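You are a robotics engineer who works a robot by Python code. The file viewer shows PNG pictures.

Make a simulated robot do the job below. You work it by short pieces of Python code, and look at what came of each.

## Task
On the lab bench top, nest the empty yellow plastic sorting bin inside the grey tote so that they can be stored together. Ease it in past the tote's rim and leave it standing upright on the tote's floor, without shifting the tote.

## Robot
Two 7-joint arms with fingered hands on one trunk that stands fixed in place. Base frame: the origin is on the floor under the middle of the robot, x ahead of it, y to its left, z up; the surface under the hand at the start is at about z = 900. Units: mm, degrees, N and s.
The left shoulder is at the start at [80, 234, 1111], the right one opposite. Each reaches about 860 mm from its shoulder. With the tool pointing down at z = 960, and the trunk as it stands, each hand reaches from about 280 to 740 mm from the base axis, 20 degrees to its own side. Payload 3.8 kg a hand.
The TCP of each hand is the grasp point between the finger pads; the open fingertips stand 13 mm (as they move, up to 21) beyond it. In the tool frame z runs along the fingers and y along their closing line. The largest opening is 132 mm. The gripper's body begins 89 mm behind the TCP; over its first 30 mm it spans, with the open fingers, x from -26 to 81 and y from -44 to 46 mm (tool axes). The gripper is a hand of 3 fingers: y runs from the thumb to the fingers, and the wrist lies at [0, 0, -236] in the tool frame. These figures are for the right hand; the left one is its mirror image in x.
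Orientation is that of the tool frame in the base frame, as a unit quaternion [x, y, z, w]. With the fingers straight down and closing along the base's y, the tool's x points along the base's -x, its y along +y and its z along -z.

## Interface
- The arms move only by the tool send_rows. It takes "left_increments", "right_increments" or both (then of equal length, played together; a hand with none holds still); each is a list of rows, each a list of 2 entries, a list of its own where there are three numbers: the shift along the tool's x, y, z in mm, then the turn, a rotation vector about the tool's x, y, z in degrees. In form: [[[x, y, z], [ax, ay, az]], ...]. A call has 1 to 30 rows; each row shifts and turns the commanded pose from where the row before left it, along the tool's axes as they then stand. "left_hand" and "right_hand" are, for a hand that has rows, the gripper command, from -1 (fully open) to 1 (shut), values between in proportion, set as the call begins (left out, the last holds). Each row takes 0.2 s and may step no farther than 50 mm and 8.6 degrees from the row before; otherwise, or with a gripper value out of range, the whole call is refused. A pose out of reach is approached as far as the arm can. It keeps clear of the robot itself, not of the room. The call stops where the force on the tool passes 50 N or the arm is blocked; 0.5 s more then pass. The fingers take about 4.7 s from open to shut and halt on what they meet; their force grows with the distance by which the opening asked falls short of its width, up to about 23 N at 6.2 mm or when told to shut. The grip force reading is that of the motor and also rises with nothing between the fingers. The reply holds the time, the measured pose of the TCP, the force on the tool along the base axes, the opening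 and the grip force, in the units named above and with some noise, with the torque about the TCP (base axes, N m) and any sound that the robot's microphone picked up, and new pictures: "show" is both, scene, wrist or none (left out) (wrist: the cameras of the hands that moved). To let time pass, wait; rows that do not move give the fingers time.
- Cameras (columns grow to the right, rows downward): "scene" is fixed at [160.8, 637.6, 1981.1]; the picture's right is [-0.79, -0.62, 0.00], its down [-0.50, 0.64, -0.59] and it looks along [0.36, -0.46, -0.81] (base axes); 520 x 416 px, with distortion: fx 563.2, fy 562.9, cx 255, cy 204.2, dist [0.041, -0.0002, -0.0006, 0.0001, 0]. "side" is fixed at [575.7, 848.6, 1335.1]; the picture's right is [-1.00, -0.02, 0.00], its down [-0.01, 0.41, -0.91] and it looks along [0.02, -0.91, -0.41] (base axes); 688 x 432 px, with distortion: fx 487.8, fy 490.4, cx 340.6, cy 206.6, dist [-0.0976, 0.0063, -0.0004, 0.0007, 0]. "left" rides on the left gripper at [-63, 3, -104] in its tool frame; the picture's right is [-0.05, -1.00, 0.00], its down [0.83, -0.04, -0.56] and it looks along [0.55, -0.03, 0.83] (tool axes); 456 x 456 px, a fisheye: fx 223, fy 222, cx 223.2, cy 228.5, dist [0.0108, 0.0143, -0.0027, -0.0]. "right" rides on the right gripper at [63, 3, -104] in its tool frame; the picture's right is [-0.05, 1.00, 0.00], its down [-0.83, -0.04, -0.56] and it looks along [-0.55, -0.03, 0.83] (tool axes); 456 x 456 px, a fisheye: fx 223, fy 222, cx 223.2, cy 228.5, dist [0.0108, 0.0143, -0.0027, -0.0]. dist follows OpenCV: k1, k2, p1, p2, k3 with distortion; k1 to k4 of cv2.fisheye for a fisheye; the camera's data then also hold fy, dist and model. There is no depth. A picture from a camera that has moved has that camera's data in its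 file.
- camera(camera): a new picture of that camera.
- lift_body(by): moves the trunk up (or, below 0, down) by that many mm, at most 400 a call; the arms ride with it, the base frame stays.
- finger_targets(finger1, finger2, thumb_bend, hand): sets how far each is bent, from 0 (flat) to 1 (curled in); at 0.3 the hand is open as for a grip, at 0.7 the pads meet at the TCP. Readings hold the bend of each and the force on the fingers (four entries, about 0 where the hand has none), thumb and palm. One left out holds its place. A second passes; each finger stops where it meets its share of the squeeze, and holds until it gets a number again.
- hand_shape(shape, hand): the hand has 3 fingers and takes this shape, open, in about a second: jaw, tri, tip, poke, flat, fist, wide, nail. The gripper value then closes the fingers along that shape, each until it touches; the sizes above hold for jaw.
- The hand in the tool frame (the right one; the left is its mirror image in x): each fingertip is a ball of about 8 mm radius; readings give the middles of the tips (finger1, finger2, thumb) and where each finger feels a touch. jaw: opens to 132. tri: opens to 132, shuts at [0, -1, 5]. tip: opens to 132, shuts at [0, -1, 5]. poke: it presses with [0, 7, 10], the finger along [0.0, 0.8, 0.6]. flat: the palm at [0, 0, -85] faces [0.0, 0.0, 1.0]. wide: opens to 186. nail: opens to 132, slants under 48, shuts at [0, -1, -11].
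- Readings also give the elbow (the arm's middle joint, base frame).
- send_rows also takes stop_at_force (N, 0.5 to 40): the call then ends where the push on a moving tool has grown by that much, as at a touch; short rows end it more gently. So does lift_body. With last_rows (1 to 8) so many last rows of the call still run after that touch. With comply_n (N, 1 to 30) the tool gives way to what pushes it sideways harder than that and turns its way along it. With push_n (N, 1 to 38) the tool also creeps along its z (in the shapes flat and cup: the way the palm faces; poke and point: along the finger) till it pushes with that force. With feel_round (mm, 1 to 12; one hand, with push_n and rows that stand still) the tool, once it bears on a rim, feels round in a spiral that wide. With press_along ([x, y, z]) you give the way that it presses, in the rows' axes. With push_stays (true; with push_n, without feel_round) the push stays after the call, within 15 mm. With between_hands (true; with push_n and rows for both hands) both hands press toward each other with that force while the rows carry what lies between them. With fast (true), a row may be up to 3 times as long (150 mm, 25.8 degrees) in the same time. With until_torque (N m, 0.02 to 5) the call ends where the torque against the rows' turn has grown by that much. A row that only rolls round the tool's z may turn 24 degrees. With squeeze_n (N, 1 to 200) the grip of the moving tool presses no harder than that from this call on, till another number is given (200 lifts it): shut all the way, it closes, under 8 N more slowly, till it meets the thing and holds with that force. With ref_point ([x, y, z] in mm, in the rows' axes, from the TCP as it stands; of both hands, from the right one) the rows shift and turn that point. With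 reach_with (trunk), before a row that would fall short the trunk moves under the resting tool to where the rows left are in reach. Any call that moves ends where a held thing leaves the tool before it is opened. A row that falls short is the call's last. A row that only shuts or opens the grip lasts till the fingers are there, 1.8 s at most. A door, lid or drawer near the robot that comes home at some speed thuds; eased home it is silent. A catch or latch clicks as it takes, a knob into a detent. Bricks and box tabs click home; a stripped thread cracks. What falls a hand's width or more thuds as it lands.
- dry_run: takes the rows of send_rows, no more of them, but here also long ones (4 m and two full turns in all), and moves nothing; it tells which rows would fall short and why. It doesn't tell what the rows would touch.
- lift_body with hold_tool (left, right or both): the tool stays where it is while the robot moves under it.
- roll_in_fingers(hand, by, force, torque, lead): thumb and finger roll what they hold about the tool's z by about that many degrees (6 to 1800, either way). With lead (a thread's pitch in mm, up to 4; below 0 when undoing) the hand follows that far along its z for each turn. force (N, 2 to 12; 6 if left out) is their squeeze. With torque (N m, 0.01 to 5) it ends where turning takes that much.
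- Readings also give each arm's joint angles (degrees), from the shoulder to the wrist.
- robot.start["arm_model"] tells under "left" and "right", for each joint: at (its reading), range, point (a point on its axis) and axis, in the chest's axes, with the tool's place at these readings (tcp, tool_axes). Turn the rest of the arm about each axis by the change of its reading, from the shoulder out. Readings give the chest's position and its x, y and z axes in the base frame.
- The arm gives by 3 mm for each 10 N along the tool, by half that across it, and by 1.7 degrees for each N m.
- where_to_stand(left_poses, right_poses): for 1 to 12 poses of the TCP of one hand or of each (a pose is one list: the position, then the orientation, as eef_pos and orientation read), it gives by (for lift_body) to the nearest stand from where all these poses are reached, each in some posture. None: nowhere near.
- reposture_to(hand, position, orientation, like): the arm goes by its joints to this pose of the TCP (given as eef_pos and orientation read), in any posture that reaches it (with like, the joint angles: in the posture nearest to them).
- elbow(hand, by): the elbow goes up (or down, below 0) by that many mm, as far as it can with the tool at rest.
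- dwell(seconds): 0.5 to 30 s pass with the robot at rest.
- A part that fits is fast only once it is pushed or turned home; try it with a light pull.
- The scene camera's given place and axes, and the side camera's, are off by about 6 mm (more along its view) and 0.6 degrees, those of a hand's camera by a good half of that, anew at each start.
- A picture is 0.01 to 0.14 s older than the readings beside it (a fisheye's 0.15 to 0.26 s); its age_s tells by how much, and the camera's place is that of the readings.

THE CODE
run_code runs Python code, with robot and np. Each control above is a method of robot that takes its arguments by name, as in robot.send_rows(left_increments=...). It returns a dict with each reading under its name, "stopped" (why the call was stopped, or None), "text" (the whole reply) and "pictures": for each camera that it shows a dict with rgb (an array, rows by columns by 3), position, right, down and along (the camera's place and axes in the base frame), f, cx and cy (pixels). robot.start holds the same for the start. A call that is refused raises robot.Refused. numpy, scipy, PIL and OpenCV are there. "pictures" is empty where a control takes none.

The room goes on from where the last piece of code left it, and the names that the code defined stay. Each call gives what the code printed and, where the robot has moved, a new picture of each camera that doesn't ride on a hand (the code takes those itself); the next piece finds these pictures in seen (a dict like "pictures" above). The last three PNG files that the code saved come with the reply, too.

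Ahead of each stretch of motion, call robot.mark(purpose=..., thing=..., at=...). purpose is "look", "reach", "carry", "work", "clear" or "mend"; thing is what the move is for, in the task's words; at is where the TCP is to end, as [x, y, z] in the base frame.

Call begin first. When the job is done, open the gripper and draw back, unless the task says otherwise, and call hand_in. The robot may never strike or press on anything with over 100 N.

Request:
begin()

```text
The code runs in /workdir/runs/start0.
clock: 0.0
left_eef_pos: [534.4, 292.8, 1091.5]
left_orientation: [0.0, 1.0, -0.001, 0.0]
left_ft_force: [0.0, -0.4, 0.8]
left_moment: [-0.02, 0.01, 0.03]
left_finger_gap: 131.8
left_gripper_force: 0.0
left_shape: jaw
left_bend: [0.3, 0.3, 0.3]
left_finger forces: [0.0, 0.1, 0.1, 0.0, 0.0, 0.0]
left_fingertips: [[-11.8, 73.2, 5.4], [12.2, 74.1, 5.1], [0.3, -74.5, 4.1]]
left_joint angles: [117.0, 72.8, -59.8, 81.7, -78.2, 114.2, -50.1]
left_elbow: [308.7, 444.1, 1202.6]
right_eef_pos: [555.1, -240.1, 1093.0]
right_orientation: [0.0, 1.0, 0.0, -0.001]
right_ft_force: [0.2, 0.3, 0.1]
right_moment: [0.0, -0.02, 0.01]
right_finger_gap: 132.0
right_gripper_force: 0.1
right_shape: jaw
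right_bend: [0.3, 0.3, 0.3]
right_finger forces: [0.1, 0.1, 0.0, 0.1, 0.1, 0.0]
right_fingertips: [[11.6, 73.7, 4.7], [-10.9, 74.0, 5.5], [-0.7, -75.1, 4.0]]
right_joint angles: [136.3, -6.4, 90.1, 77.5, 82.0, 115.2, 44.4]
right_elbow: [347.1, -71.0, 1197.6]
trunk travel left (down, up): [-400.0, 82.0]
chest position: [32.8, -0.4, 1100.6]
chest axes: [[0.9148, -0.0002, -0.404], [0.0002, 1.0, 0.0], [0.404, -0.0001, 0.9148]]
at 0 s; pictures: scene, side
```

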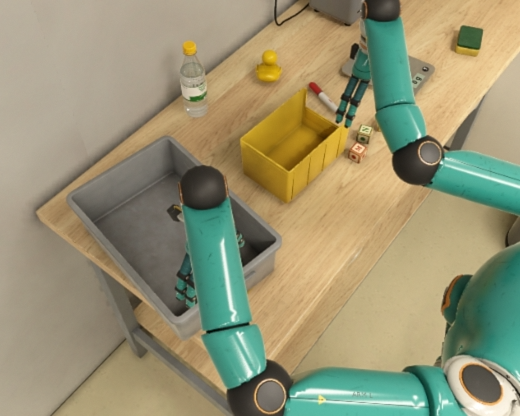

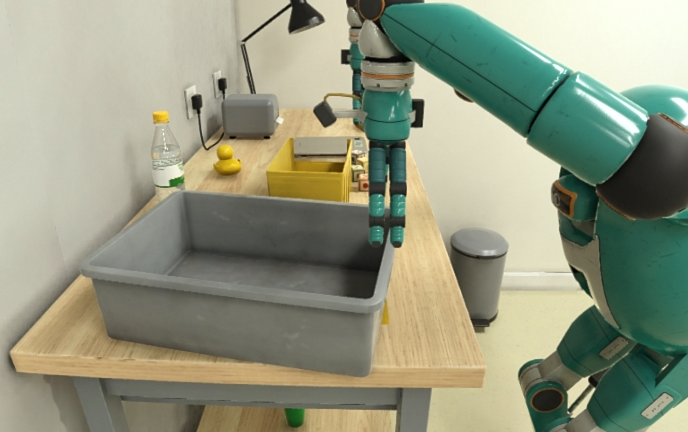

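```python
import numpy as np, cv2
from PIL import Image
print(robot.start.keys())
pics={}
for c in ['scene','side','left','right']:
    r=robot.camera(camera=c)
    pics[c]=r['pictures'][c]
    p=pics[c]
    print(c,{k:v for k,v in p.items() if k!='rgb'})
def save(p,name,s=2,crop=None):
    im=p['rgb']
    if crop: im=im[crop[1]:crop[3],crop[0]:crop[2]]
    Image.fromarray(np.asarray(im,dtype=np.uint8)).resize((int(im.shape[1]*s),int(im.shape[0]*s)),Image.LANCZOS).save(name)
save(pics['scene'],'scene.png',2.5)
save(pics['left'],'left.png',2)
save(pics['right'],'right.png',2)
print(robot.start['arm_model'])
```

```text
dict_keys(['stopped', 'text', 'clock', 'left_eef_pos', 'left_orientation', 'left_ft_force', 'left_moment', 'left_finger_gap', 'left_gripper_force', 'left_shape', 'left_bend', 'left_finger forces', 'left_fingertips', 'left_joint angles', 'left_elbow', 'right_eef_pos', 'right_orientation', 'right_ft_force', 'right_moment', 'right_finger_gap', 'right_gripper_force', 'right_shape', 'right_bend', 'right_finger forces', 'right_fingertips', 'right_joint angles', 'right_elbow', 'trunk travel left (down, up)', 'chest position', 'chest axes', 'pictures', 'arm_model'])
scene {'position': array([ 160.8,  637.6, 1981.1]), 'right': array([-0.7876, -0.6162,  0.    ]), 'down': array([-0.4976,  0.6359, -0.5899]), 'along': array([ 0.3635, -0.4646, -0.8075]), 'f': 563.2, 'cx': 255.0, 'cy': 204.2, 'fy': 562.9, 'dist': array([ 0.041 , -0.0002, -0.0006,  0.0001,  0.    ]), 'model': 'radial', 'age_s': 0.1}
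side {'position': array([ 575.7,  848.6, 1335.1]), 'right': array([-0.9997, -0.0244,  0.    ]), 'down': array([-0.0099,  0.4074, -0.9132]), 'along': array([ 0.0223, -0.9129, -0.4075]), 'f': 487.8, 'cx': 340.6, 'cy': 206.6, 'fy': 490.4, 'dist': array([-0.0976,  0.0063, -0.0004,  0.0007,  0.    ]), 'model': 'radial', 'age_s': 0.077}
left {'position': array([ 600.3,  295.9, 1195.2]), 'right': array([ 0.0509, -0.9987,  0.0015]), 'down': array([-0.8306, -0.0415,  0.5554]), 'along': array([-0.5546, -0.0295, -0.8316]), 'f': 223.0, 'cx': 223.2, 'cy': 228.5, 'fy': 222.0, 'dist': array([ 0.0108,  0.0143, -0.0027, -0.    ]), 'model': 'fisheye', 'age_s': 0.183}
right {'position': array([ 490.8, -236.4, 1196.2]), 'right': array([5.060e-02, 9.987e-01, 4.000e-04]), 'down': array([ 0.8304, -0.0423,  0.5555]), 'along': array([ 0.5548, -0.0278, -0.8315]), 'f': 223.0, 'cx': 223.2, 'cy': 228.5, 'fy': 222.0, 'dist': array([ 0.0108,  0.0143, -0.0027, -0.    ]), 'model': 'fisheye', 'age_s': 0.171}
{'left': {'at': [117.01, 72.77, -59.79, 81.66, -78.16, 114.15, -50.11], 'range': [[-66.0, 170.0], [-23.0, 147.0], [-147.0, 147.0], [2.0, 144.0], [-164.0, 164.0], [-115.0, 115.0], [-172.0, 172.0]], 'point': [[20.0, 173.9, 0.0], [38.2, 234.1, 28.3], [86.9, 303.0, 75.6], [212.5, 443.2, 203.5], [270.8, 411.4, 278.0], [367.0, 293.2, 411.1], [389.2, 293.2, 360.8]], 'axis': [[0.0, -0.9553, -0.2955], [-0.4541, -0.2633, 0.8512], [-0.5035, -0.7123, -0.489], [0.7623, -0.0999, -0.6395], [-0.4754, 0.5841, -0.6579], [0.5863, 0.7679, 0.2581], [-0.404, 0.001, 0.9148]], 'slides': [False, False, False, False, False, False, False], 'tcp': [462.5, 293.0, 194.9], 'tool_axes': [[-0.9148, -0.001, -0.404], [-0.0005, 1.0, -0.0013], [0.404, -0.001, -0.9148]]}, 'right': {'at': [136.31, -6.41, 90.07, 77.48, 82.02, 115.16, 44.42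], 'range': [[-66.0, 170.0], [-23.0, 147.0], [-147.0, 147.0], [2.0, 144.0], [-164.0, 164.0], [-115.0, 115.0], [-172.0, 172.0]], 'point': [[20.0, -173.9, 0.0], [34.1, -232.5, 33.6], [95.3, -176.6, 83.4], [246.4, -69.5, 215.7], [301.7, -109.2, 288.5], [384.3, -239.9, 419.1], [406.5, -239.9, 368.8]], 'axis': [[0.0, -0.9553, 0.2955], [0.7231, -0.2041, -0.6599], [0.6329, 0.5783, 0.5147], [0.7228, -0.2032, -0.6605], [0.408, -0.646, 0.6452], [0.6527, 0.7005, 0.2886], [0.4044, 0.0001, -0.9146]], 'slides': [False, False, False, False, False, False, False], 'tcp': [479.8, -239.9, 202.9], 'tool_axes': [[-0.9146, -0.0008, -0.4044], [-0.0008, 1.0, -0.0003], [0.4044, 0.0001, -0.9146]]}}
at 0 s; pictures: scene.png, left.png, right.png
```

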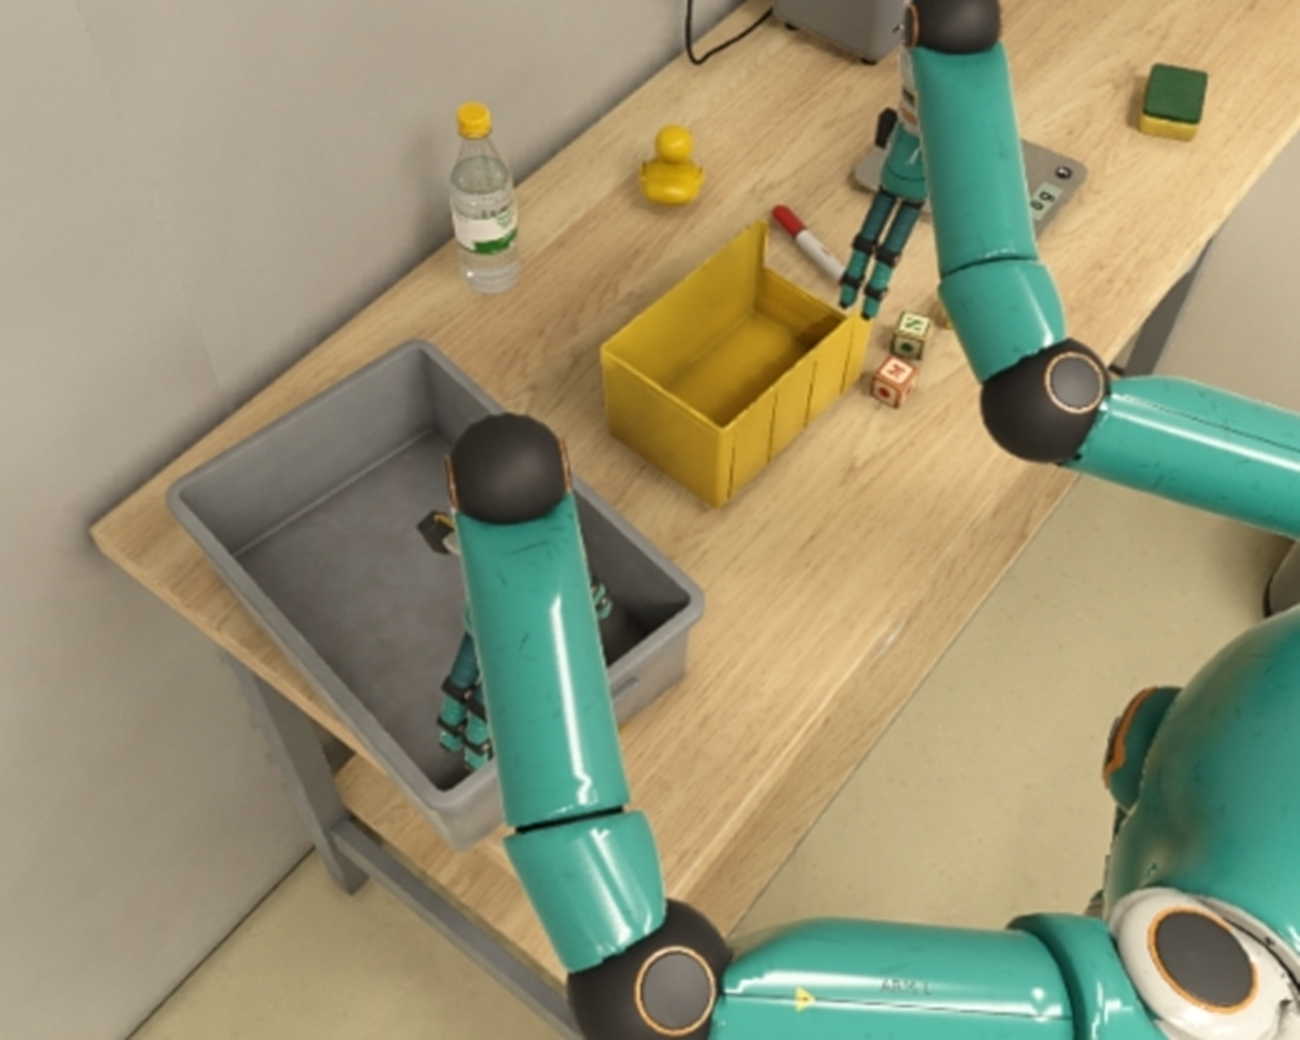

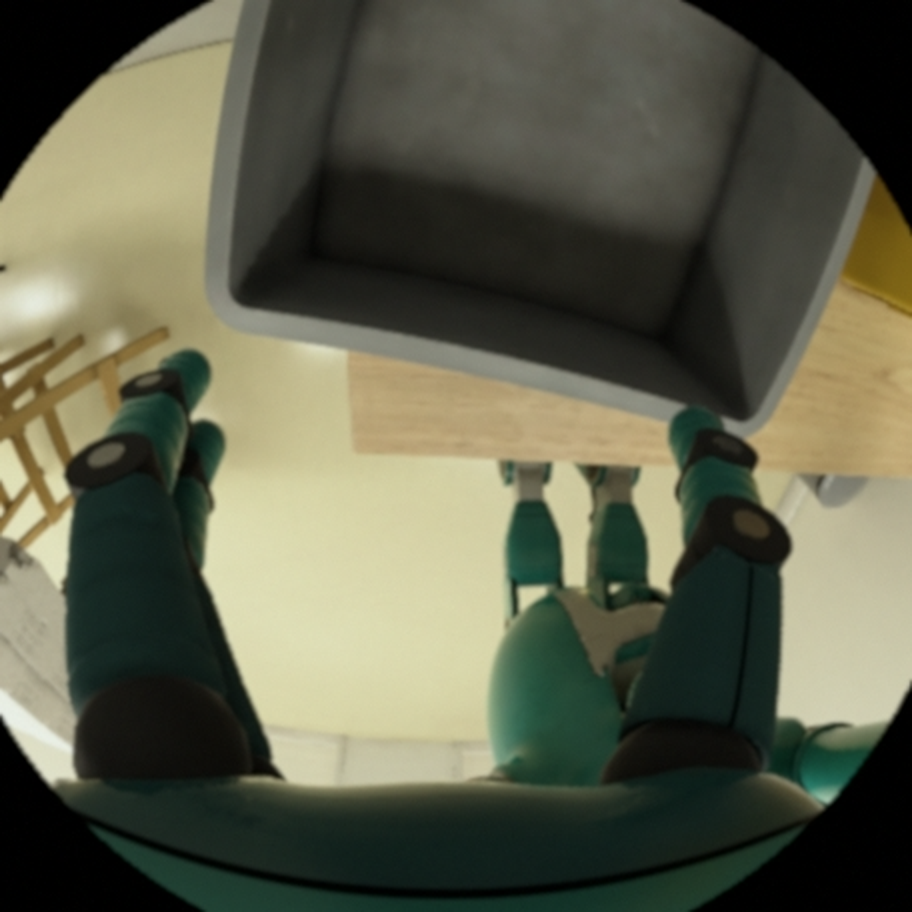

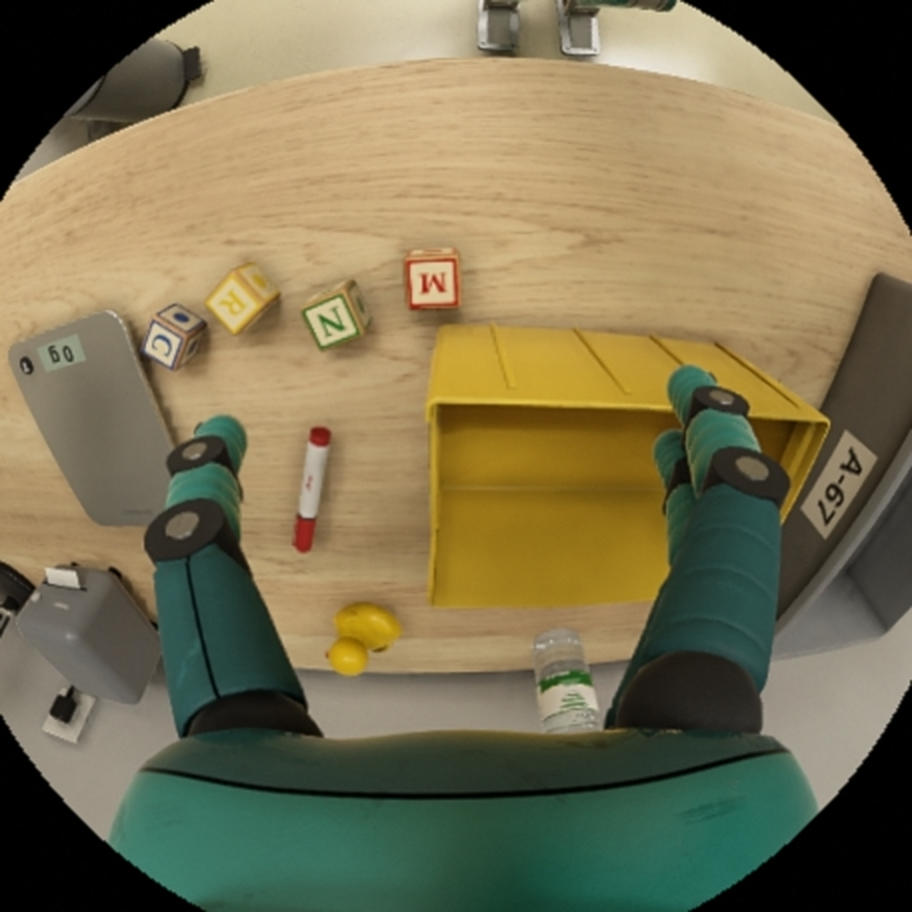

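```python
def grid(p,name,crop,s,step=10):
    im=np.asarray(p['rgb'],dtype=np.uint8)[crop[1]:crop[3],crop[0]:crop[2]]
    im=cv2.resize(im,None,fx=s,fy=s,interpolation=cv2.INTER_CUBIC)
    im=im.copy()
    for x in range((crop[0]//step+1)*step,crop[2],step):
        X=int((x-crop[0]+.5)*s); cv2.line(im,(X,0),(X,8),(255,0,0),1)
        if x%(2*step)==0: cv2.putText(im,str(x),(X-14,22),0,0.45,(255,0,0),1)
    for y in range((crop[1]//step+1)*step,crop[3],step):
        Y=int((y-crop[1]+.5)*s); cv2.line(im,(0,Y),(8,Y),(255,0,0),1)
        if y%(2*step)==0: cv2.putText(im,str(y),(10,Y+5),0,0.45,(255,0,0),1)
    Image.fromarray(im).save(name)
grid(pics['scene'],'a.png',(230,75,370,215),7)
grid(pics['side'],'b.png',(250,120,390,220),7)
grid(pics['right'],'c.png',(200,140,440,320),4)
```

```text
at 0 s; pictures: a.png, b.png, c.png
```

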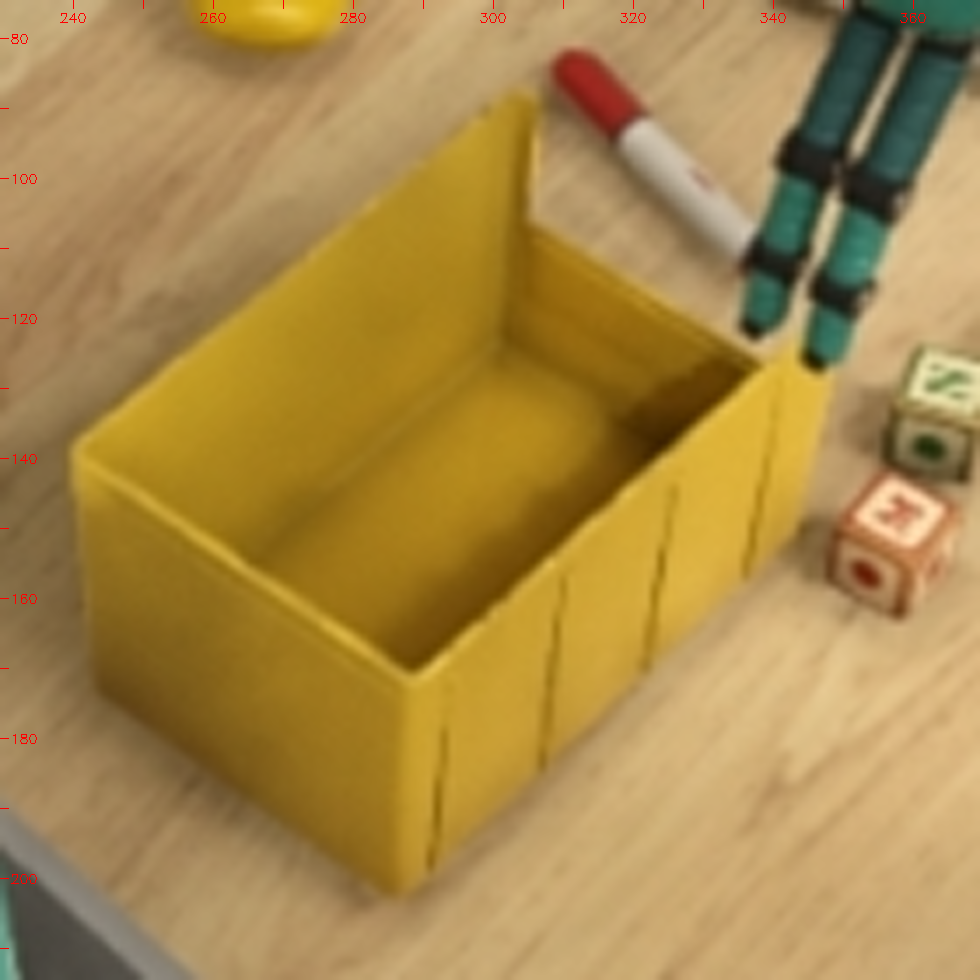

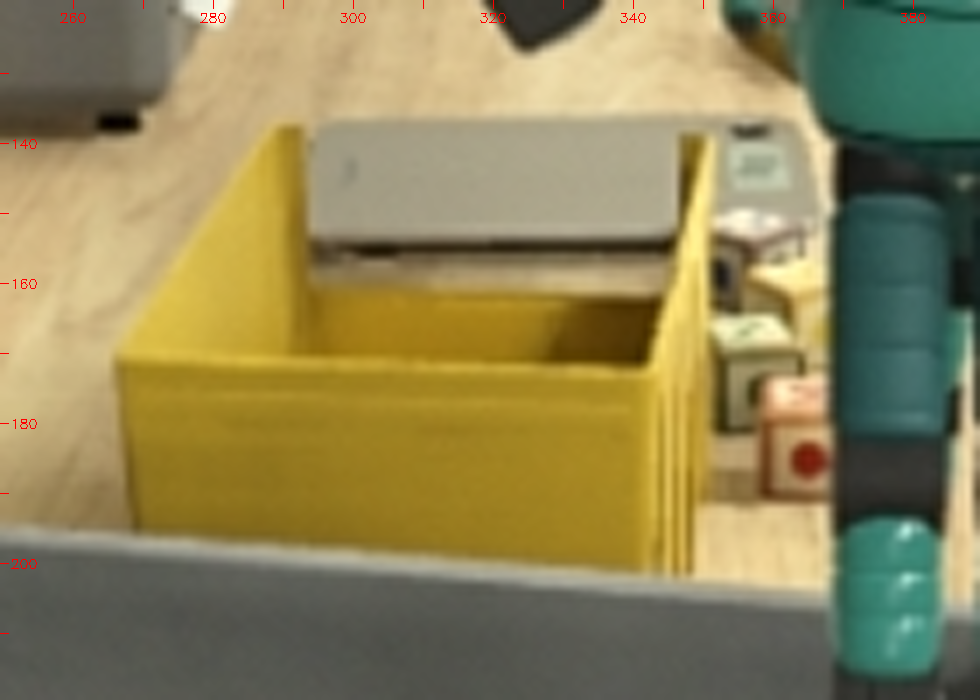

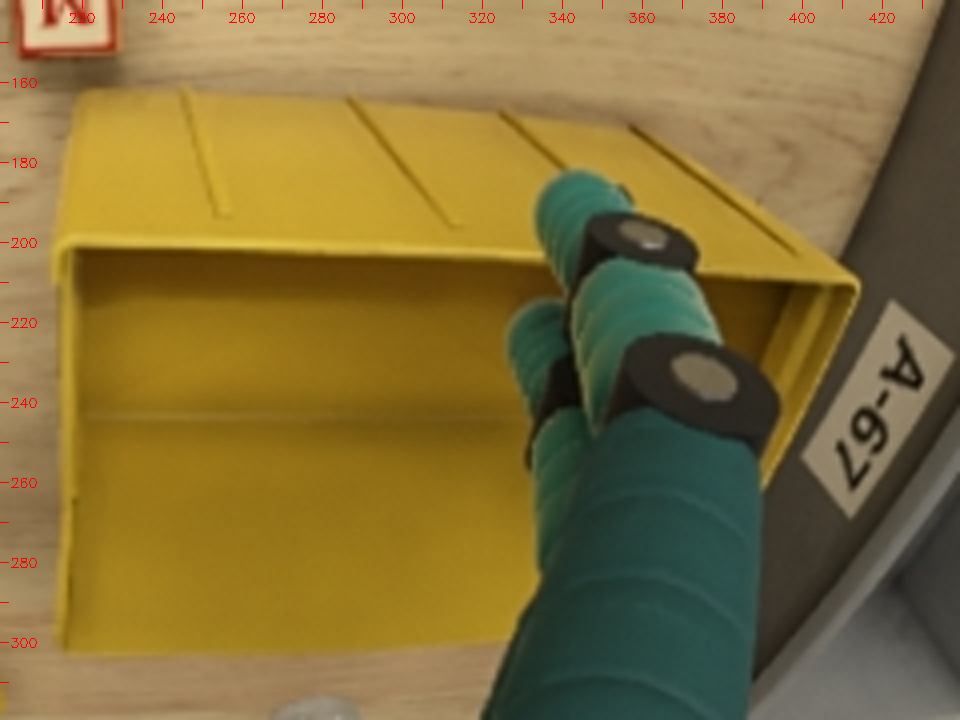

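```python
def K(p): return np.array([[p['f'],0,p['cx']],[0,p['fy'],p['cy']],[0,0,1.]])
def Rc(p): return np.array([p['right'],p['down'],p['along']],float)
def ray(p,uv):
    uv=np.array(uv,float).reshape(1,1,2)
    if p['model']=='fisheye': n=cv2.fisheye.undistortPoints(uv,K(p),np.array(p['dist'],float)).ravel()
    else: n=cv2.undistortPoints(uv,K(p),np.array(p['dist'],float)).ravel()
    d=Rc(p).T@np.array([n[0],n[1],1]); return np.array(p['position'],float),d/np.linalg.norm(d)
def proj(p,P):
    P=np.atleast_2d(np.array(P,float)); c=(P-p['position'])@Rc(p).T
    if p['model']=='fisheye':
        r=np.hypot(c[:,0],c[:,1]); th=np.arctan2(r,c[:,2]); k=p['dist']
        td=th*(1+k[0]*th**2+k[1]*th**4+k[2]*th**6+k[3]*th**8)
        return np.c_[p['f']*td*c[:,0]/r+p['cx'],p['fy']*td*c[:,1]/r+p['cy']]
    return cv2.projectPoints(c.reshape(-1,1,3),np.zeros(3),np.zeros(3),K(p),np.array(p['dist'],float))[0].reshape(-1,2)
def onz(p,uv,z):
    o,d=ray(p,uv); return o+d*(z-o[2])/d[2]
def tri(obs):
    A=np.zeros((3,3));b=np.zeros(3);rs=[]
    for p,uv in obs:
        o,d=ray(p,uv);M=np.eye(3)-np.outer(d,d);A+=M;b+=M@o;rs.append((o,M))
    X=np.linalg.solve(A,b); return X.round(1),[round(float(np.linalg.norm(M@(X-o))),1) for o,M in rs]
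S,D,L,Rr=pics['scene'],pics['side'],pics['left'],pics['right']
print('A far,+y',tri([(S,(240.3,139)),(D,(266.5,170.5))]))
print('B near,+y',tri([(S,(288.3,172.3)),(D,(342.8,172.8)),(Rr,(414,211))]))
print('C far,-y',tri([(S,(303.5,87)),(D,(289,137.6)),(Rr,(215,302.5))]))
print('D near,-y',tri([(D,(351.5,138.7)),(Rr,(213.3,199.5))]))
print('Bb',tri([(S,(287,202.6)),(Rr,(363,173))]))
print('Db',tri([(S,(344.5,149)),(Rr,(219,162))]))
for z in (890,900,910): print(z,onz(S,(287,202.6),z),onz(S,(243,172.5),z),onz(S,(344.5,149),z),onz(Rr,(219,162),z))
grid(pics['scene'],'a.png',(55,125,295,350),4.4)
grid(pics['side'],'b.png',(70,170,410,390),3.5)
grid(pics['left'],'c.png',(90,0,456,240),3)
```

```text
A far,+y (array([ 742.4,  -49.1, 1009.5]), [1.0, 1.0])
B near,+y (array([ 591.4,  -24.4, 1020.5]), [4.7, 4.9, 4.0])
C far,-y (array([ 721.9, -263.5, 1019.8]), [8.5, 5.4, 4.9])
D near,-y (array([ 577.7, -249.5, 1017.5]), [0.6, 0.6])
Bb (array([588.9, -29.6, 909.5]), [2.2, 2.2])
Db (array([ 569.8, -246. ,  920.9]), [2.6, 2.6])
890 [594.31560509 -41.32020356 890.        ] [736.15338096 -49.05184421 890.        ] [ 578.82565144 -271.3845209   890.        ] [ 581.66799772 -246.81819138  890.        ]
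900 [590.34240735 -35.09785727 900.        ] [730.8802311  -42.75863695 900.        ] [ 574.9944201 -263.0536207  900.       ] [ 578.70039492 -246.47794999  900.        ]
910 [586.36920962 -28.87551098 910.        ] [725.60708124 -36.46542969 910.        ] [ 571.16318876 -254.7227205   910.        ] [ 575.73279212 -246.1377086   910.        ]
at 0 s; pictures: a.png, b.png, c.png
```

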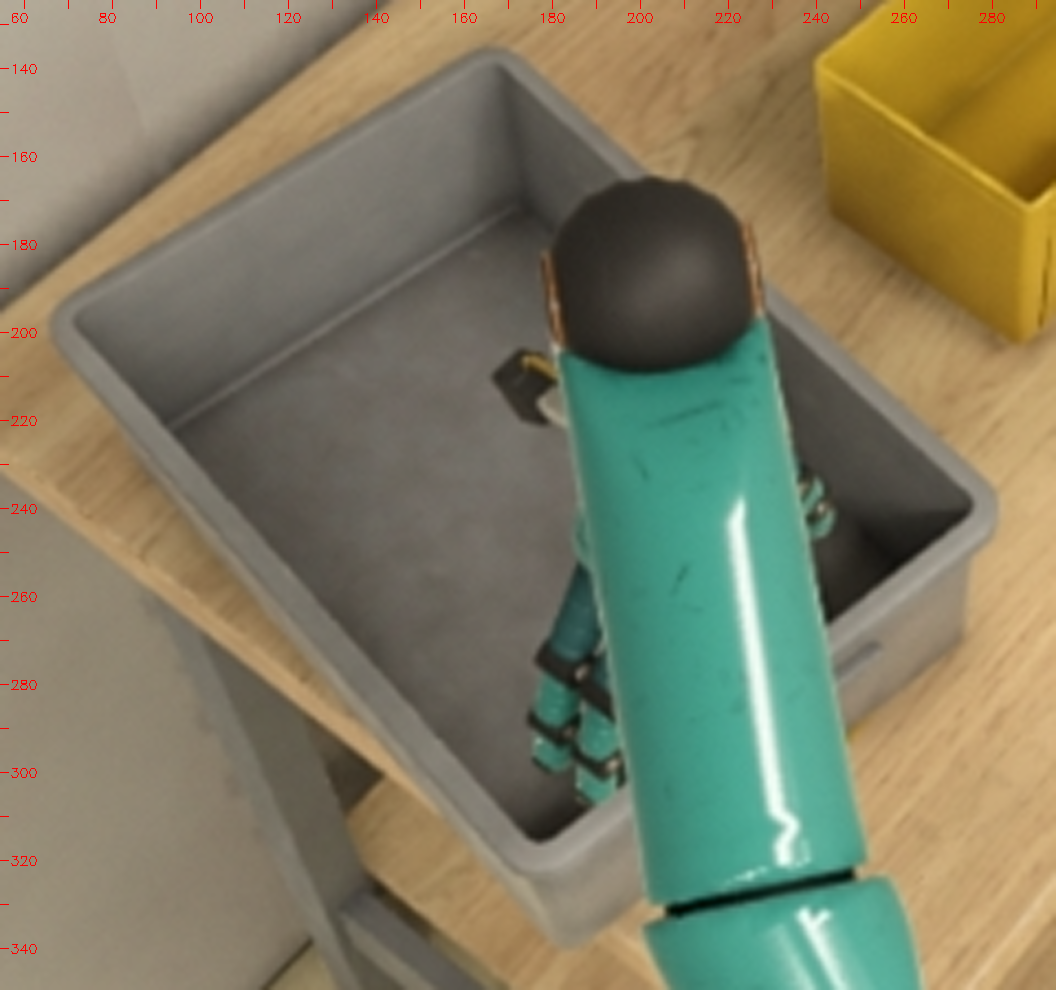

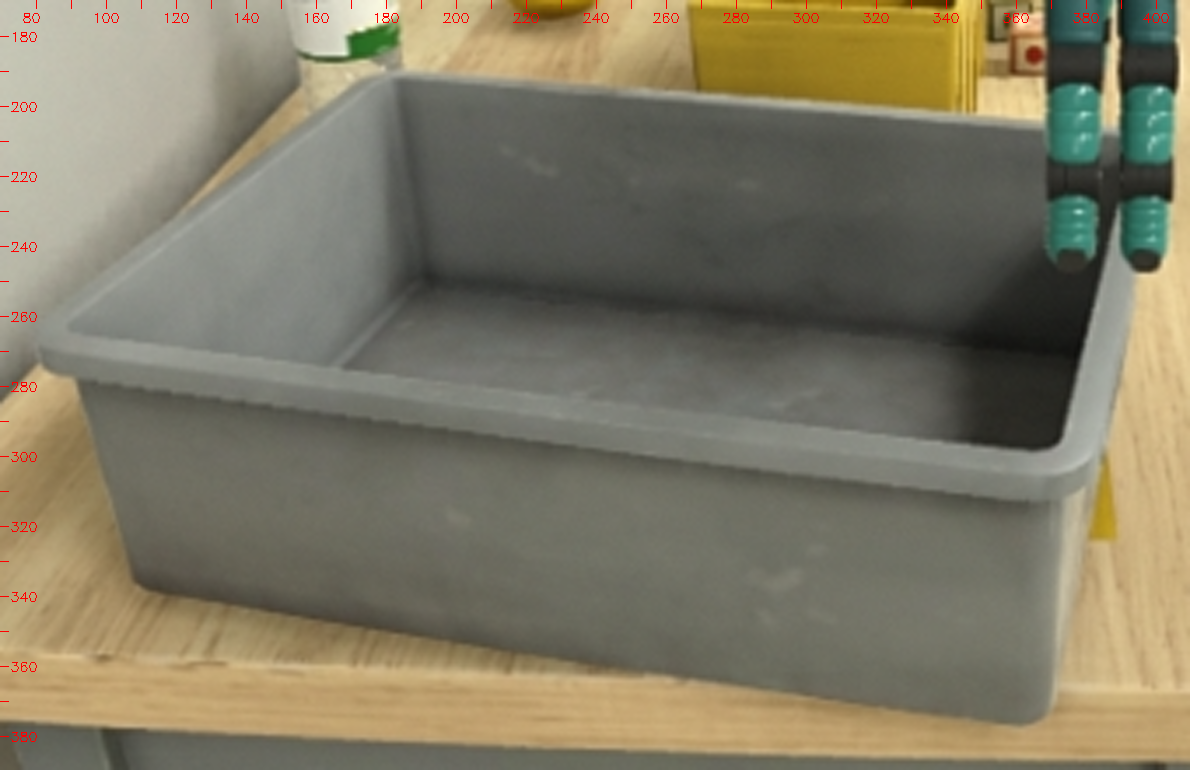

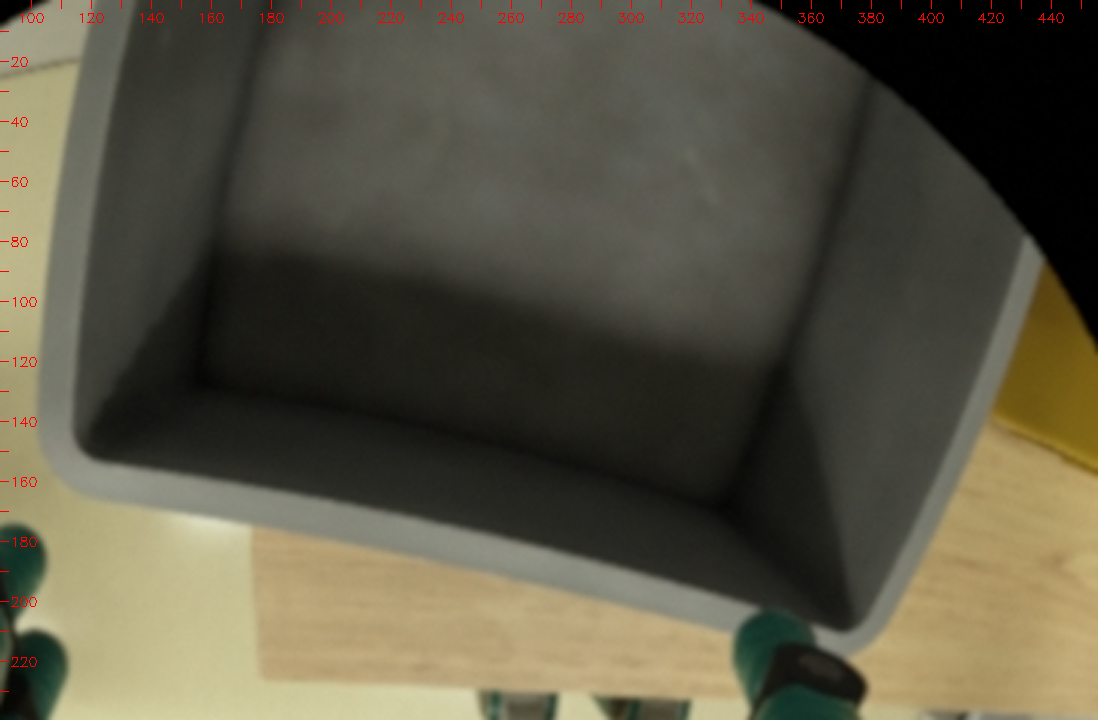

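```python
from scipy.optimize import least_squares
from scipy.spatial.transform import Rotation as Ro
def adj(p,v):
    q=dict(p); R=Ro.from_rotvec(np.radians(v[3:6])).as_matrix()
    q['position']=np.array(p['position'],float)+v[:3]
    for k in('right','down','along'): q[k]=R@np.array(p[k],float)
    return q
def corner(c,yaw,a,b,z):
    t=np.radians(yaw); return np.array([c[0]+a*np.cos(t)-b*np.sin(t),c[1]+a*np.sin(t)+b*np.cos(t),z])
names=['scene','side','left','right']
st=robot.start
def tipw(r,h,i):
    return np.array(r[h+'_eef_pos'])+Ro.from_quat(r[h+'_orientation']).apply(r[h+'_fingertips'][i])
for h in('left','right'):
    for i in range(3): print(h,i,tipw(st,h,i).round(1),proj(S,tipw(st,h,i)).round(1),proj(D,tipw(st,h,i)).round(1),proj(pics[h],tipw(st,h,i)).round(1))
def model(x):
    zt,bx,by,byaw,bw,bl,bh,bt,tx,ty,tyaw,tw,tl,th,tt=x[:15]
    P={}
    for n,(sa,sb) in dict(A=(1,1),B=(-1,1),C=(1,-1),D=(-1,-1)).items():
        P[n]=corner((bx,by),byaw,sa*bw/2,sb*bl/2,zt+bh)
        P[n+'b']=corner((bx,by),byaw,sa*(bw/2-bt),sb*(bl/2-bt),zt)
        P['T'+n]=corner((tx,ty),tyaw,sa*tw/2,sb*tl/2,zt+th)
        P['T'+n+'b']=corner((tx,ty),tyaw,sa*(tw/2-tt),sb*(tl/2-tt),zt+4)
    return P
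obs=[('scene','A',(240.3,139)),('side','A',(266.5,170.5)),('scene','B',(288.3,172.3)),('side','B',(342.8,172.8)),('right','B',(414,211)),
('scene','C',(303.8,86.8)),('side','C',(289,137.6)),('right','C',(215,302.5)),('side','D',(351.5,138.7)),('right','D',(213.3,199.5)),
('scene','Bb',(287,202.6)),('right','Bb',(364,173)),('scene','Db',(344.5,149)),('right','Db',(219,162)),('scene','Ab',(243,172.5)),
('scene','TC',(167.5,139)),('scene','TA',(71.5,197.5)),('scene','TB',(176.5,316)),('scene','TD',(276,240)),
('side','TC',(183,193)),('side','TA',(89,263)),('side','TB',(372,298)),('left','TB',(116.5,151)),('left','TD',(374,209)),
('scene','TCb',(173,171)),('side','TCb',(191,249)),('left','TBb',(157,127)),('left','TDb',(332,169))]
x0=np.r_[900,655,-145,-4,145,220,115,3,690,250,-10,370,270,120,8,np.zeros(24)]
def cams(x): return {n:adj(pics[n],x[15+6*i:21+6*i]) for i,n in enumerate(names)}
def res(x,pr=False):
    P=model(x);C=cams(x);r=[]
    for c,n,uv in obs:
        e=proj(C[c],P[n])[0]-uv; r+=list(e/(1.0 if c in('scene','side') else 1.5))
        if pr: print(c,n,e.round(1))
    for i,n in enumerate(names):
        v=x[15+6*i:21+6*i];k=1 if i<2 else .55
        r+=list(v[:3]/(4.5*k))+list(v[3:]/(.4*k))
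    r.append((x[0]-900)/8)
    return np.array(r)
sol=least_squares(res,x0); x=sol.x; res(x,True)
sd=np.sqrt(np.diag(np.linalg.inv(sol.jac.T@sol.jac)))
for n,v,s in zip('zt,bx,by,byaw,bw,bl,bh,bt,tx,ty,tyaw,tw,tl,th,tt'.split(','),x,sd): print(n,round(v,1),round(s,1))
print(x[15:].reshape(4,6).round(2)); 
for k,v in model(x).items(): print(k,v.round(1))
XF=x.copy()
```

```text
left 0 [ 546.2  366.  1086. ] [[177.3 297.4]] [[377.8 234.8]] [[100.6 197.3]]
left 1 [ 522.2  366.9 1086.3] [[187.2 305.4]] [[399.4 235.2]] [[107.4 230.7]]
left 2 [ 534.1  218.3 1087.5] [[235.9 244.2]] [[381.7 184.6]] [[340.1 226. ]]
right 0 [ 543.5 -166.4 1088.3] [[343.8 124.1]] [[367.6 117.2]] [[346.7 196.1]]
right 1 [ 566.  -166.1 1087.5] [[335.  119.9]] [[356.9 117.5]] [[338.9 227. ]]
right 2 [ 555.8 -315.2 1089. ] [[374.4  84.7]] [[360.8 101.9]] [[103.5 224.9]]
scene A [-0.3 -0.1]
side A [0.4 0. ]
scene B [ 0.4 -0.4]
side B [ 0.2 -0. ]
right B [ 0.3 -1.1]
scene C [0.1 0.6]
side C [ 0.4 -0.1]
right C [-0.4  0.6]
side D [0.2 0.2]
right D [0.2 0.3]
scene Bb [-0.6  0.2]
right Bb [0.  0.6]
scene Db [-0.2  0.3]
right Db [-0.5  0.7]
scene Ab [-0.4 -0.8]
scene TC [ 0.1 -0.1]
scene TA [ 0. -0.]
scene TB [-0.2  0.7]
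scene TD [ 0.5 -0.7]
side TC [-1.  -1.2]
side TA [0.7 0.8]
side TB [-0.7 -0.1]
left TB [ 0.8 -0.4]
left TD [-0.5  0.8]
scene TCb [0.2 0.2]
side TCb [-0.1  0.2]
left TBb [-0.3  0.2]
left TDb [-1.1  0.3]
zt 903.0 2.9
bx 660.0 2.4
by -139.7 2.3
byaw -3.9 0.3
bw 146.4 1.6
bl 231.0 2.1
bh 119.1 1.9
bt 2.1 1.0
tx 715.1 2.2
ty 227.4 2.2
tyaw -10.0 0.3
tw 368.9 2.4
tl 252.8 1.8
th 115.1 2.3
tt 3.7 1.5
[[ 0.64  1.42  0.27  0.29 -0.18  0.3 ]
 [ 3.41 -1.31 -0.76 -0.29 -0.06 -0.08]
 [-2.63  0.65 -1.56  0.04  0.07 -0.09]
 [ 1.4  -0.68  1.42 -0.05 -0.11  0.03]]
A [ 740.9  -29.5 1022. ]
Ab [738.6 -31.5 903. ]
TA [ 918.7  320.  1018.1]
TAb [914.4 317.1 907. ]
B [ 594.8  -19.5 1022. ]
Bb [596.8 -21.8 903. ]
TB [ 555.3  383.8 1018.1]
TBb [558.3 379.5 907. ]
C [ 725.1 -260.  1022. ]
Cb [ 723.2 -257.7  903. ]
TC [ 875.    71.1 1018.1]
TCb [872.   75.3 907. ]
D [ 579. -250. 1022.]
Db [ 581.3 -248.   903. ]
TD [ 511.6  134.8 1018.1]
TDb [515.9 137.8 907. ]
at 0 s; pictures: none, as the robot has not moved
```

```python
R0=Ro.from_quat([0,1,0,0])
def ori(yaw,ty=0,tx=0):
    # yaw about base z from the start orientation, then tilt about tool y, then tool x
    return Ro.from_euler('z',yaw,degrees=True)*R0*Ro.from_euler('y',ty,degrees=True)*Ro.from_euler('x',tx,degrees=True)
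def pose(p,R): return [float(v) for v in list(p)+list(R.as_quat())]
def wts(h,ps):
    try:
        r=robot.where_to_stand(**{h+'_poses':ps}); return r['text']
    except Exception as e: return 'ERR '+str(e)
for h in('left','right'):
    for yaw in(86,-94):
        print(h,yaw,'pick',wts(h,[pose((660,-140,1005),ori(yaw))]))
        print(h,yaw,'pick+up',wts(h,[pose((660,-140,1005),ori(yaw)),pose((650,-120,1150),ori(yaw))]))
    for yaw in(80,-100,-10,170):
        print(h,yaw,'place',wts(h,[pose((680,233,1010),ori(yaw)),pose((680,233,1150),ori(yaw))]))
```

```text
left 86 pick by: None
left 86 pick+up by: None
left -94 pick by: None
left -94 pick+up by: None
left 80 place by: None
left -100 place by: None
left -10 place by: None
left 170 place by: None
right 86 pick by: None
right 86 pick+up by: None
right -94 pick by: None
right -94 pick+up by: None
right 80 place by: None
right -100 place by: None
right -10 place by: None
right 170 place by: None
at 0 s; pictures: scene, side
```

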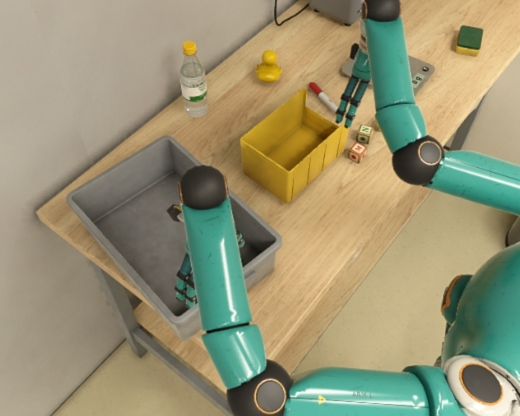

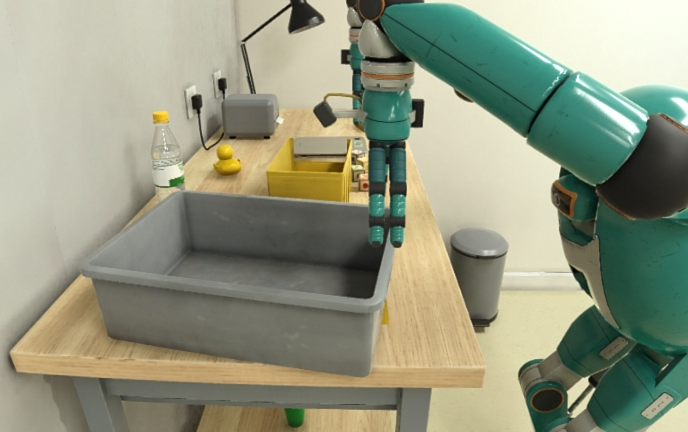

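```python
AM=robot.start['arm_model']
def fk_chest(h,q):
    m=AM[h];R=np.eye(3);t=np.zeros(3);pts=[]
    for i in range(7):
        a=np.array(m['axis'][i]);p=np.array(m['point'][i])
        pts.append(R@p+t)
        Ri=Ro.from_rotvec(a/np.linalg.norm(a)*np.radians(q[i]-m['at'][i])).as_matrix()
        t=R@(p-Ri@p)+t;R=R@Ri
    return R@np.array(m['tcp'])+t,R@np.array(m['tool_axes']).T,pts
def chest(r): return np.array(r['chest position']),np.array(r['chest axes']).T
def fk(h,q,ch):
    p,R,pts=fk_chest(h,q);c,Rc_=ch
    return c+Rc_@p,Rc_@R,[c+Rc_@v for v in pts]
CH=chest(st)
for h in('left','right'):
    p,R,pts=fk(h,AM[h]['at'],CH);print(p.round(1),R.round(2),np.array(pts).round(0))
for ty in(-30,-45,-60):
    R=ori(86,ty);print(ty,'tool z',R.apply([0,0,1]).round(2),'x',R.apply([1,0,0]).round(2),'y',R.apply([0,1,0]).round(2))
for yaw,sg in((86,1),(-94,-1)):
  for t in(20,30,45,60):
    R=ori(yaw,sg*t)
    for y in(-140,-110,-80):
        print('left',yaw,t,y,R.apply([0,0,1]).round(2),wts('left',[pose((660,y,1000),R)]))
# trunk reach probe
for X in(880,900,920,940,960,980,1000,1040):
    print(X,[wts('left',[pose((X,234,z),ori(0,-90))]) for z in(1200,1100,1000,900,800)],ori(0,-90).apply([0,0,1]).round(1))
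```

```text
[ 534.7  292.5 1092. ] [[-1. -0. -0.]
 [-0.  1. -0.]
 [-0. -0. -1.]] [[  51.  173. 1093.]
 [  79.  234. 1111.]
 [ 143.  303. 1135.]
 [ 309.  443. 1201.]
 [ 393.  411. 1246.]
 [ 535.  293. 1328.]
 [ 535.  293. 1273.]]
[ 553.6 -240.4 1092.4] [[-1. -0.  0.]
 [-0.  1.  0.]
 [-0.  0. -1.]] [[  51. -174. 1093.]
 [  78. -233. 1118.]
 [ 154. -177. 1138.]
 [ 345.  -70. 1198.]
 [ 425. -110. 1243.]
 [ 554. -240. 1329.]
 [ 554. -240. 1274.]]
-30 tool z [ 0.03  0.5  -0.87] x [-0.06 -0.86 -0.5 ] y [-1.    0.07 -0.  ]
-45 tool z [ 0.05  0.71 -0.71] x [-0.05 -0.71 -0.71] y [-1.    0.07  0.  ]
-60 tool z [ 0.06  0.86 -0.5 ] x [-0.03 -0.5  -0.87] y [-1.    0.07  0.  ]
left 86 20 -140 [-0.02 -0.34 -0.94] by: None
left 86 20 -110 [-0.02 -0.34 -0.94] by: None
left 86 20 -80 [-0.02 -0.34 -0.94] by: None
left 86 30 -140 [-0.03 -0.5  -0.87] by: None
left 86 30 -110 [-0.03 -0.5  -0.87] by: None
left 86 30 -80 [-0.03 -0.5  -0.87] by: None
left 86 45 -140 [-0.05 -0.71 -0.71] by: None
left 86 45 -110 [-0.05 -0.71 -0.71] by: None
left 86 45 -80 [-0.05 -0.71 -0.71] by: None
left 86 60 -140 [-0.06 -0.86 -0.5 ] by: None
left 86 60 -110 [-0.06 -0.86 -0.5 ] by: None
left 86 60 -80 [-0.06 -0.86 -0.5 ] by: None
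left -94 20 -140 [-0.02 -0.34 -0.94] by: None
left -94 20 -110 [-0.02 -0.34 -0.94] by: None
left -94 20 -80 [-0.02 -0.34 -0.94] by: None
left -94 30 -140 [-0.03 -0.5  -0.87] by: None
left -94 30 -110 [-0.03 -0.5  -0.87] by: None
left -94 30 -80 [-0.03 -0.5  -0.87] by: None
left -94 45 -140 [-0.05 -0.71 -0.71] by: None
left -94 45 -110 [-0.05 -0.71 -0.71] by: None
left -94 45 -80 [-0.05 -0.71 -0.71] by: None
left -94 60 -140 [-0.06 -0.86 -0.5 ] by: None
left -94 60 -110 [-0.06 -0.86 -0.5 ] by: None
left -94 60 -80 [-0.06 -0.86 -0.5 ] by: None
880 ['by: 0.0', 'by: -100.0', 'by: -200.0', 'by: -300.0', 'by: -300.0'] [ 1.  0. -0.]
900 ['by: 0.0', 'by: -100.0', 'by: -200.0', 'by: -300.0', 'by: -300.0'] [ 1.  0. -0.]
920 ['by: None', 'by: -100.0', 'by: -200.0', 'by: -300.0', 'by: -300.0'] [ 1.  0. -0.]
940 ['by: None', 'by: None', 'by: -200.0', 'by: -300.0', 'by: -300.0'] [ 1.  0. -0.]
960 ['by: None', 'by: None', 'by: None', 'by: -300.0', 'by: -300.0'] [ 1.  0. -0.]
980 ['by: None', 'by: None', 'by: None', 'by: None', 'by: -300.0'] [ 1.  0. -0.]
1000 ['by: None', 'by: None', 'by: None', 'by: None', 'by: None'] [ 1.  0. -0.]
1040 ['by: None', 'by: None', 'by: None', 'by: None', 'by: None'] [ 1.  0. -0.]
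at 0 s; pictures: scene, side
```

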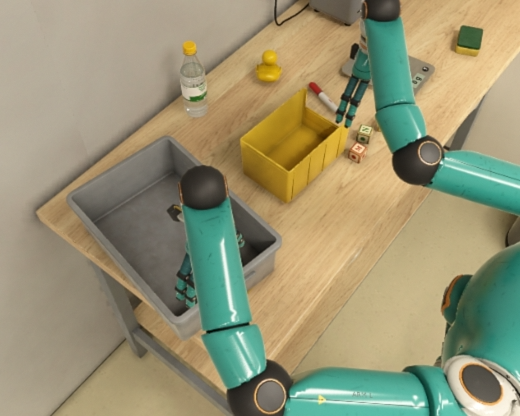

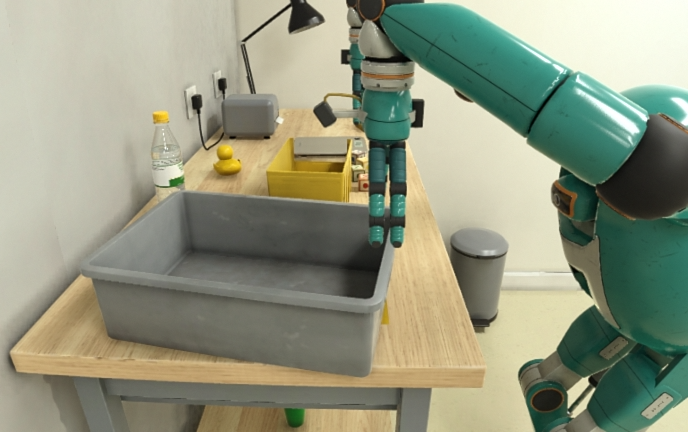

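```python
def _rot(a,t):
    Kx=np.array([[0,-a[2],a[1]],[a[2],0,-a[0]],[-a[1],a[0],0]]);return np.eye(3)+np.sin(t)*Kx+(1-np.cos(t))*Kx@Kx
MM={h:dict(a=[np.array(a)/np.linalg.norm(a) for a in AM[h]['axis']],p=[np.array(p) for p in AM[h]['point']],at=np.array(AM[h]['at']),rg=np.array(AM[h]['range']),tcp=np.array(AM[h]['tcp']),T=np.array(AM[h]['tool_axes']).T) for h in AM}
def fkj(h,q,ch=CH):
    m=MM[h];t,R=ch;pts=[];ax=[]
    for i in range(7):
        pts.append(R@m['p'][i]+t);ax.append(R@m['a'][i])
        Ri=_rot(m['a'][i],np.radians(q[i]-m['at'][i]));t=R@(m['p'][i]-Ri@m['p'][i])+t;R=R@Ri
    p=R@m['tcp']+t;ax=np.array(ax);pts=np.array(pts)
    return p,R@m['T'],np.r_[np.cross(ax,p-pts).T,ax.T*200]*np.pi/180,pts
def ik(h,p,R,q0,ch=CH,mg=1):
    m=MM[h];Rt=R.as_matrix();lo,hi=m['rg'][:,0]+mg,m['rg'][:,1]-mg
    def f(q):
        pp,RR,_,_=fkj(h,q,ch);return np.r_[pp-p,Ro.from_matrix(RR@Rt.T).as_rotvec()*200,(q-q0)*.002]
    def J(q): return np.r_[fkj(h,q,ch)[2],np.eye(7)*.002]
    s=least_squares(f,np.clip(q0,lo+.01,hi-.01),J,bounds=(lo,hi),max_nfev=60)
    return s.x,np.linalg.norm(s.fun[:6])
rng=np.random.default_rng(0)
def ikb(h,p,R,n=3):
    best=None
    for k in range(n):
        q0=MM[h]['at'] if k==0 else np.array([110,20,0,50,0,60,0])+rng.uniform(-1,1,7)*[20,30,90,20,90,40,90]
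        q,e=ik(h,np.array(p,float),R,q0)
        if best is None or e<best[1]-.5: best=(q,e)
        if e<.5:break
    return best[0].round(0),round(best[1],1)
print('wide across, left')
for t in(30,45,60,75):
    for y in(-140,-100,-60):
        print(t,y,ikb('left',(660+(y+140)*.07,y,1000),ori(86,t)))
print('end wall, left')
for t in(0,20,30,45,60):
    print(t,ikb('left',(668,-25,1000),ori(-4,-t)),ikb('left',(660,-15,1140),ori(-4,-t)),wts('left',[pose((668,-25,1000),ori(-4,-t))]))
print('near wall, left')
for t in(0,20,30,45):
    for y in(-135,-100):
        print(t,y,ikb('left',(588,y,1000),ori(86,t)),ikb('left',(588,y,1140),ori(86,t)),wts('left',[pose((588,y,1000),ori(86,t))]))
print('wide across, right')
for t in(20,30,45,60):
    print(t,ikb('right',(660,-140,1000),ori(86,-t)),ikb('right',(620,244,1005),ori(80,-t)),ikb('right',(620,244,1140),ori(80,-t)),wts('right',[pose((660,-140,1000),ori(86,-t))]),wts('right',[pose((620,244,1005),ori(80,-t))]))
```

```text
wide across, left
30 -140 (array([126.,   9., -82.,  11., -52.,  80.,  25.]), np.float64(16.7))
30 -100 (array([126.,  12., -86.,  11., -48.,  83.,  22.]), np.float64(8.9))
30 -60 (array([125.,  16., -87.,  11., -46.,  87.,  19.]), np.float64(2.6))
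45 -140 (array([122.,  12., -79.,  11., -41.,  78.,  18.]), np.float64(4.6))
45 -100 (array([118.,  19., -67.,  20., -54.,  79.,  21.]), np.float64(0.0))
45 -60 (array([116.,  28., -71.,  30., -50.,  78.,  21.]), np.float64(0.0))
60 -140 (array([114.,  20., -68.,  24., -39.,  70.,  15.]), np.float64(0.0))
60 -100 (array([111.,  27., -67.,  32., -40.,  70.,  16.]), np.float64(0.0))
60 -60 (array([109.,  32., -67.,  36., -39.,  71.,  15.]), np.float64(0.0))
75 -140 (array([107.,  22., -65.,  28., -26.,  66.,   5.]), np.float64(0.0))
75 -100 (array([103.,  27., -59.,  33., -32.,  68.,   7.]), np.float64(0.0))
75 -60 (array([102.,  32., -60.,  36., -30.,  70.,   6.]), np.float64(0.0))
end wall, left
0 (array([130.,  10., -88.,  11., -72.,  95., -65.]), np.float64(20.7)) (array([142.,  15., -91.,  11., -67., 102., -66.]), np.float64(40.3)) by: None
20 (array([126.,  28., -79.,  55., -93.,  83., -39.]), np.float64(0.0)) (array([137.,  23., -70.,  36., -94.,  97., -51.]), np.float64(0.0)) by: 0.0
30 (array([ 121.,   33.,  -73.,   70., -108.,   81.,  -29.]), np.float64(0.0)) (array([ 133.,   32.,  -68.,   59., -101.,   91.,  -39.]), np.float64(0.0)) by: 0.0
45 (array([ 117.,   37.,  -75.,   87., -126.,   78.,  -15.]), np.float64(0.0)) (array([ 129.,   39.,  -68.,   80., -115.,   86.,  -25.]), np.float64(0.0)) by: 0.0
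60 (array([ 118.,   39.,  -84.,   97., -143.,   76.,    2.]), np.float64(0.0)) (array([ 125.,   42.,  -70.,   94., -132.,   84.,  -14.]), np.float64(0.0)) by: 0.0
near wall, left
0 -135 (array([135.,  -1., -92.,  11., -65.,  96.,  37.]), np.float64(11.1)) (array([146.,   4., -88.,  11., -64., 102.,  37.]), np.float64(37.8)) by: None
0 -100 (array([131.,   6., -78.,  21., -79.,  99.,  40.]), np.float64(0.0)) (array([145.,   6., -87.,  11., -66., 106.,  34.]), np.float64(25.9)) by: None
20 -135 (array([126.,  19., -76.,  42., -67.,  83.,  47.]), np.float64(0.0)) (array([142.,   9., -81.,  11., -56.,  98.,  35.]), np.float64(10.4)) by: None
20 -100 (array([125.,  27., -77.,  52., -66.,  81.,  49.]), np.float64(0.0)) (array([141.,  12., -79.,  11., -59., 101.,  33.]), np.float64(0.7)) by: 0.0
30 -135 (array([120.,  26., -69.,  53., -68.,  76.,  49.]), np.float64(0.0)) (array([136.,  17., -63.,  24., -67.,  94.,  41.]), np.float64(0.0)) by: 0.0
30 -100 (array([119.,  32., -71.,  59., -66.,  75.,  49.]), np.float64(0.0)) (array([133.,  26., -65.,  38., -64.,  92.,  45.]), np.float64(0.0)) by: 0.0
45 -135 (array([114.,  33., -70.,  62., -58.,  63.,  44.]), np.float64(0.0)) (array([127.,  30., -62.,  48., -57.,  78.,  46.]), np.float64(0.0)) by: 0.0
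45 -100 (array([112.,  39., -68.,  67., -59.,  64.,  44.]), np.float64(0.0)) (array([124.,  36., -61.,  54., -57.,  79.,  46.]), np.float64(0.0)) by: 0.0
wide across, right
20 (array([129.,   2., 103.,  51., 107., 107., -17.]), np.float64(0.0)) (array([135., -13., 106.,  11., 111.,  80.,  42.]), np.float64(30.8)) (array([145.,  -9., 105.,  11., 117.,  86.,  45.]), np.float64(53.0)) by: 0.0 by: None
30 (array([128.,   4., 106.,  53., 113., 109., -20.]), np.float64(0.0)) (array([134., -11., 119.,  11., 106.,  76.,  38.]), np.float64(12.0)) (array([144.,  -7., 106.,  11., 121.,  83.,  43.]), np.float64(33.0)) by: 0.0 by: None
45 (array([126.,   8., 111.,  55., 122., 113., -23.]), np.float64(0.0)) (array([138., -21., 124.,  39., 122.,  76.,  16.]), np.float64(0.0)) (array([141.,  -5., 113.,  11., 125.,  79.,  38.]), np.float64(4.9)) by: 0.0 by: None
60 (array([125.,  13., 124.,  55., 125., 114., -26.]), np.float64(0.0)) (array([143., -22., 141.,  55., 131.,  75.,  -3.]), np.float64(0.0)) (array([146., -18., 121.,  46., 138.,  83.,  16.]), np.float64(0.0)) by: -100.0 by: -100.0
at 0 s; pictures: scene, side
```

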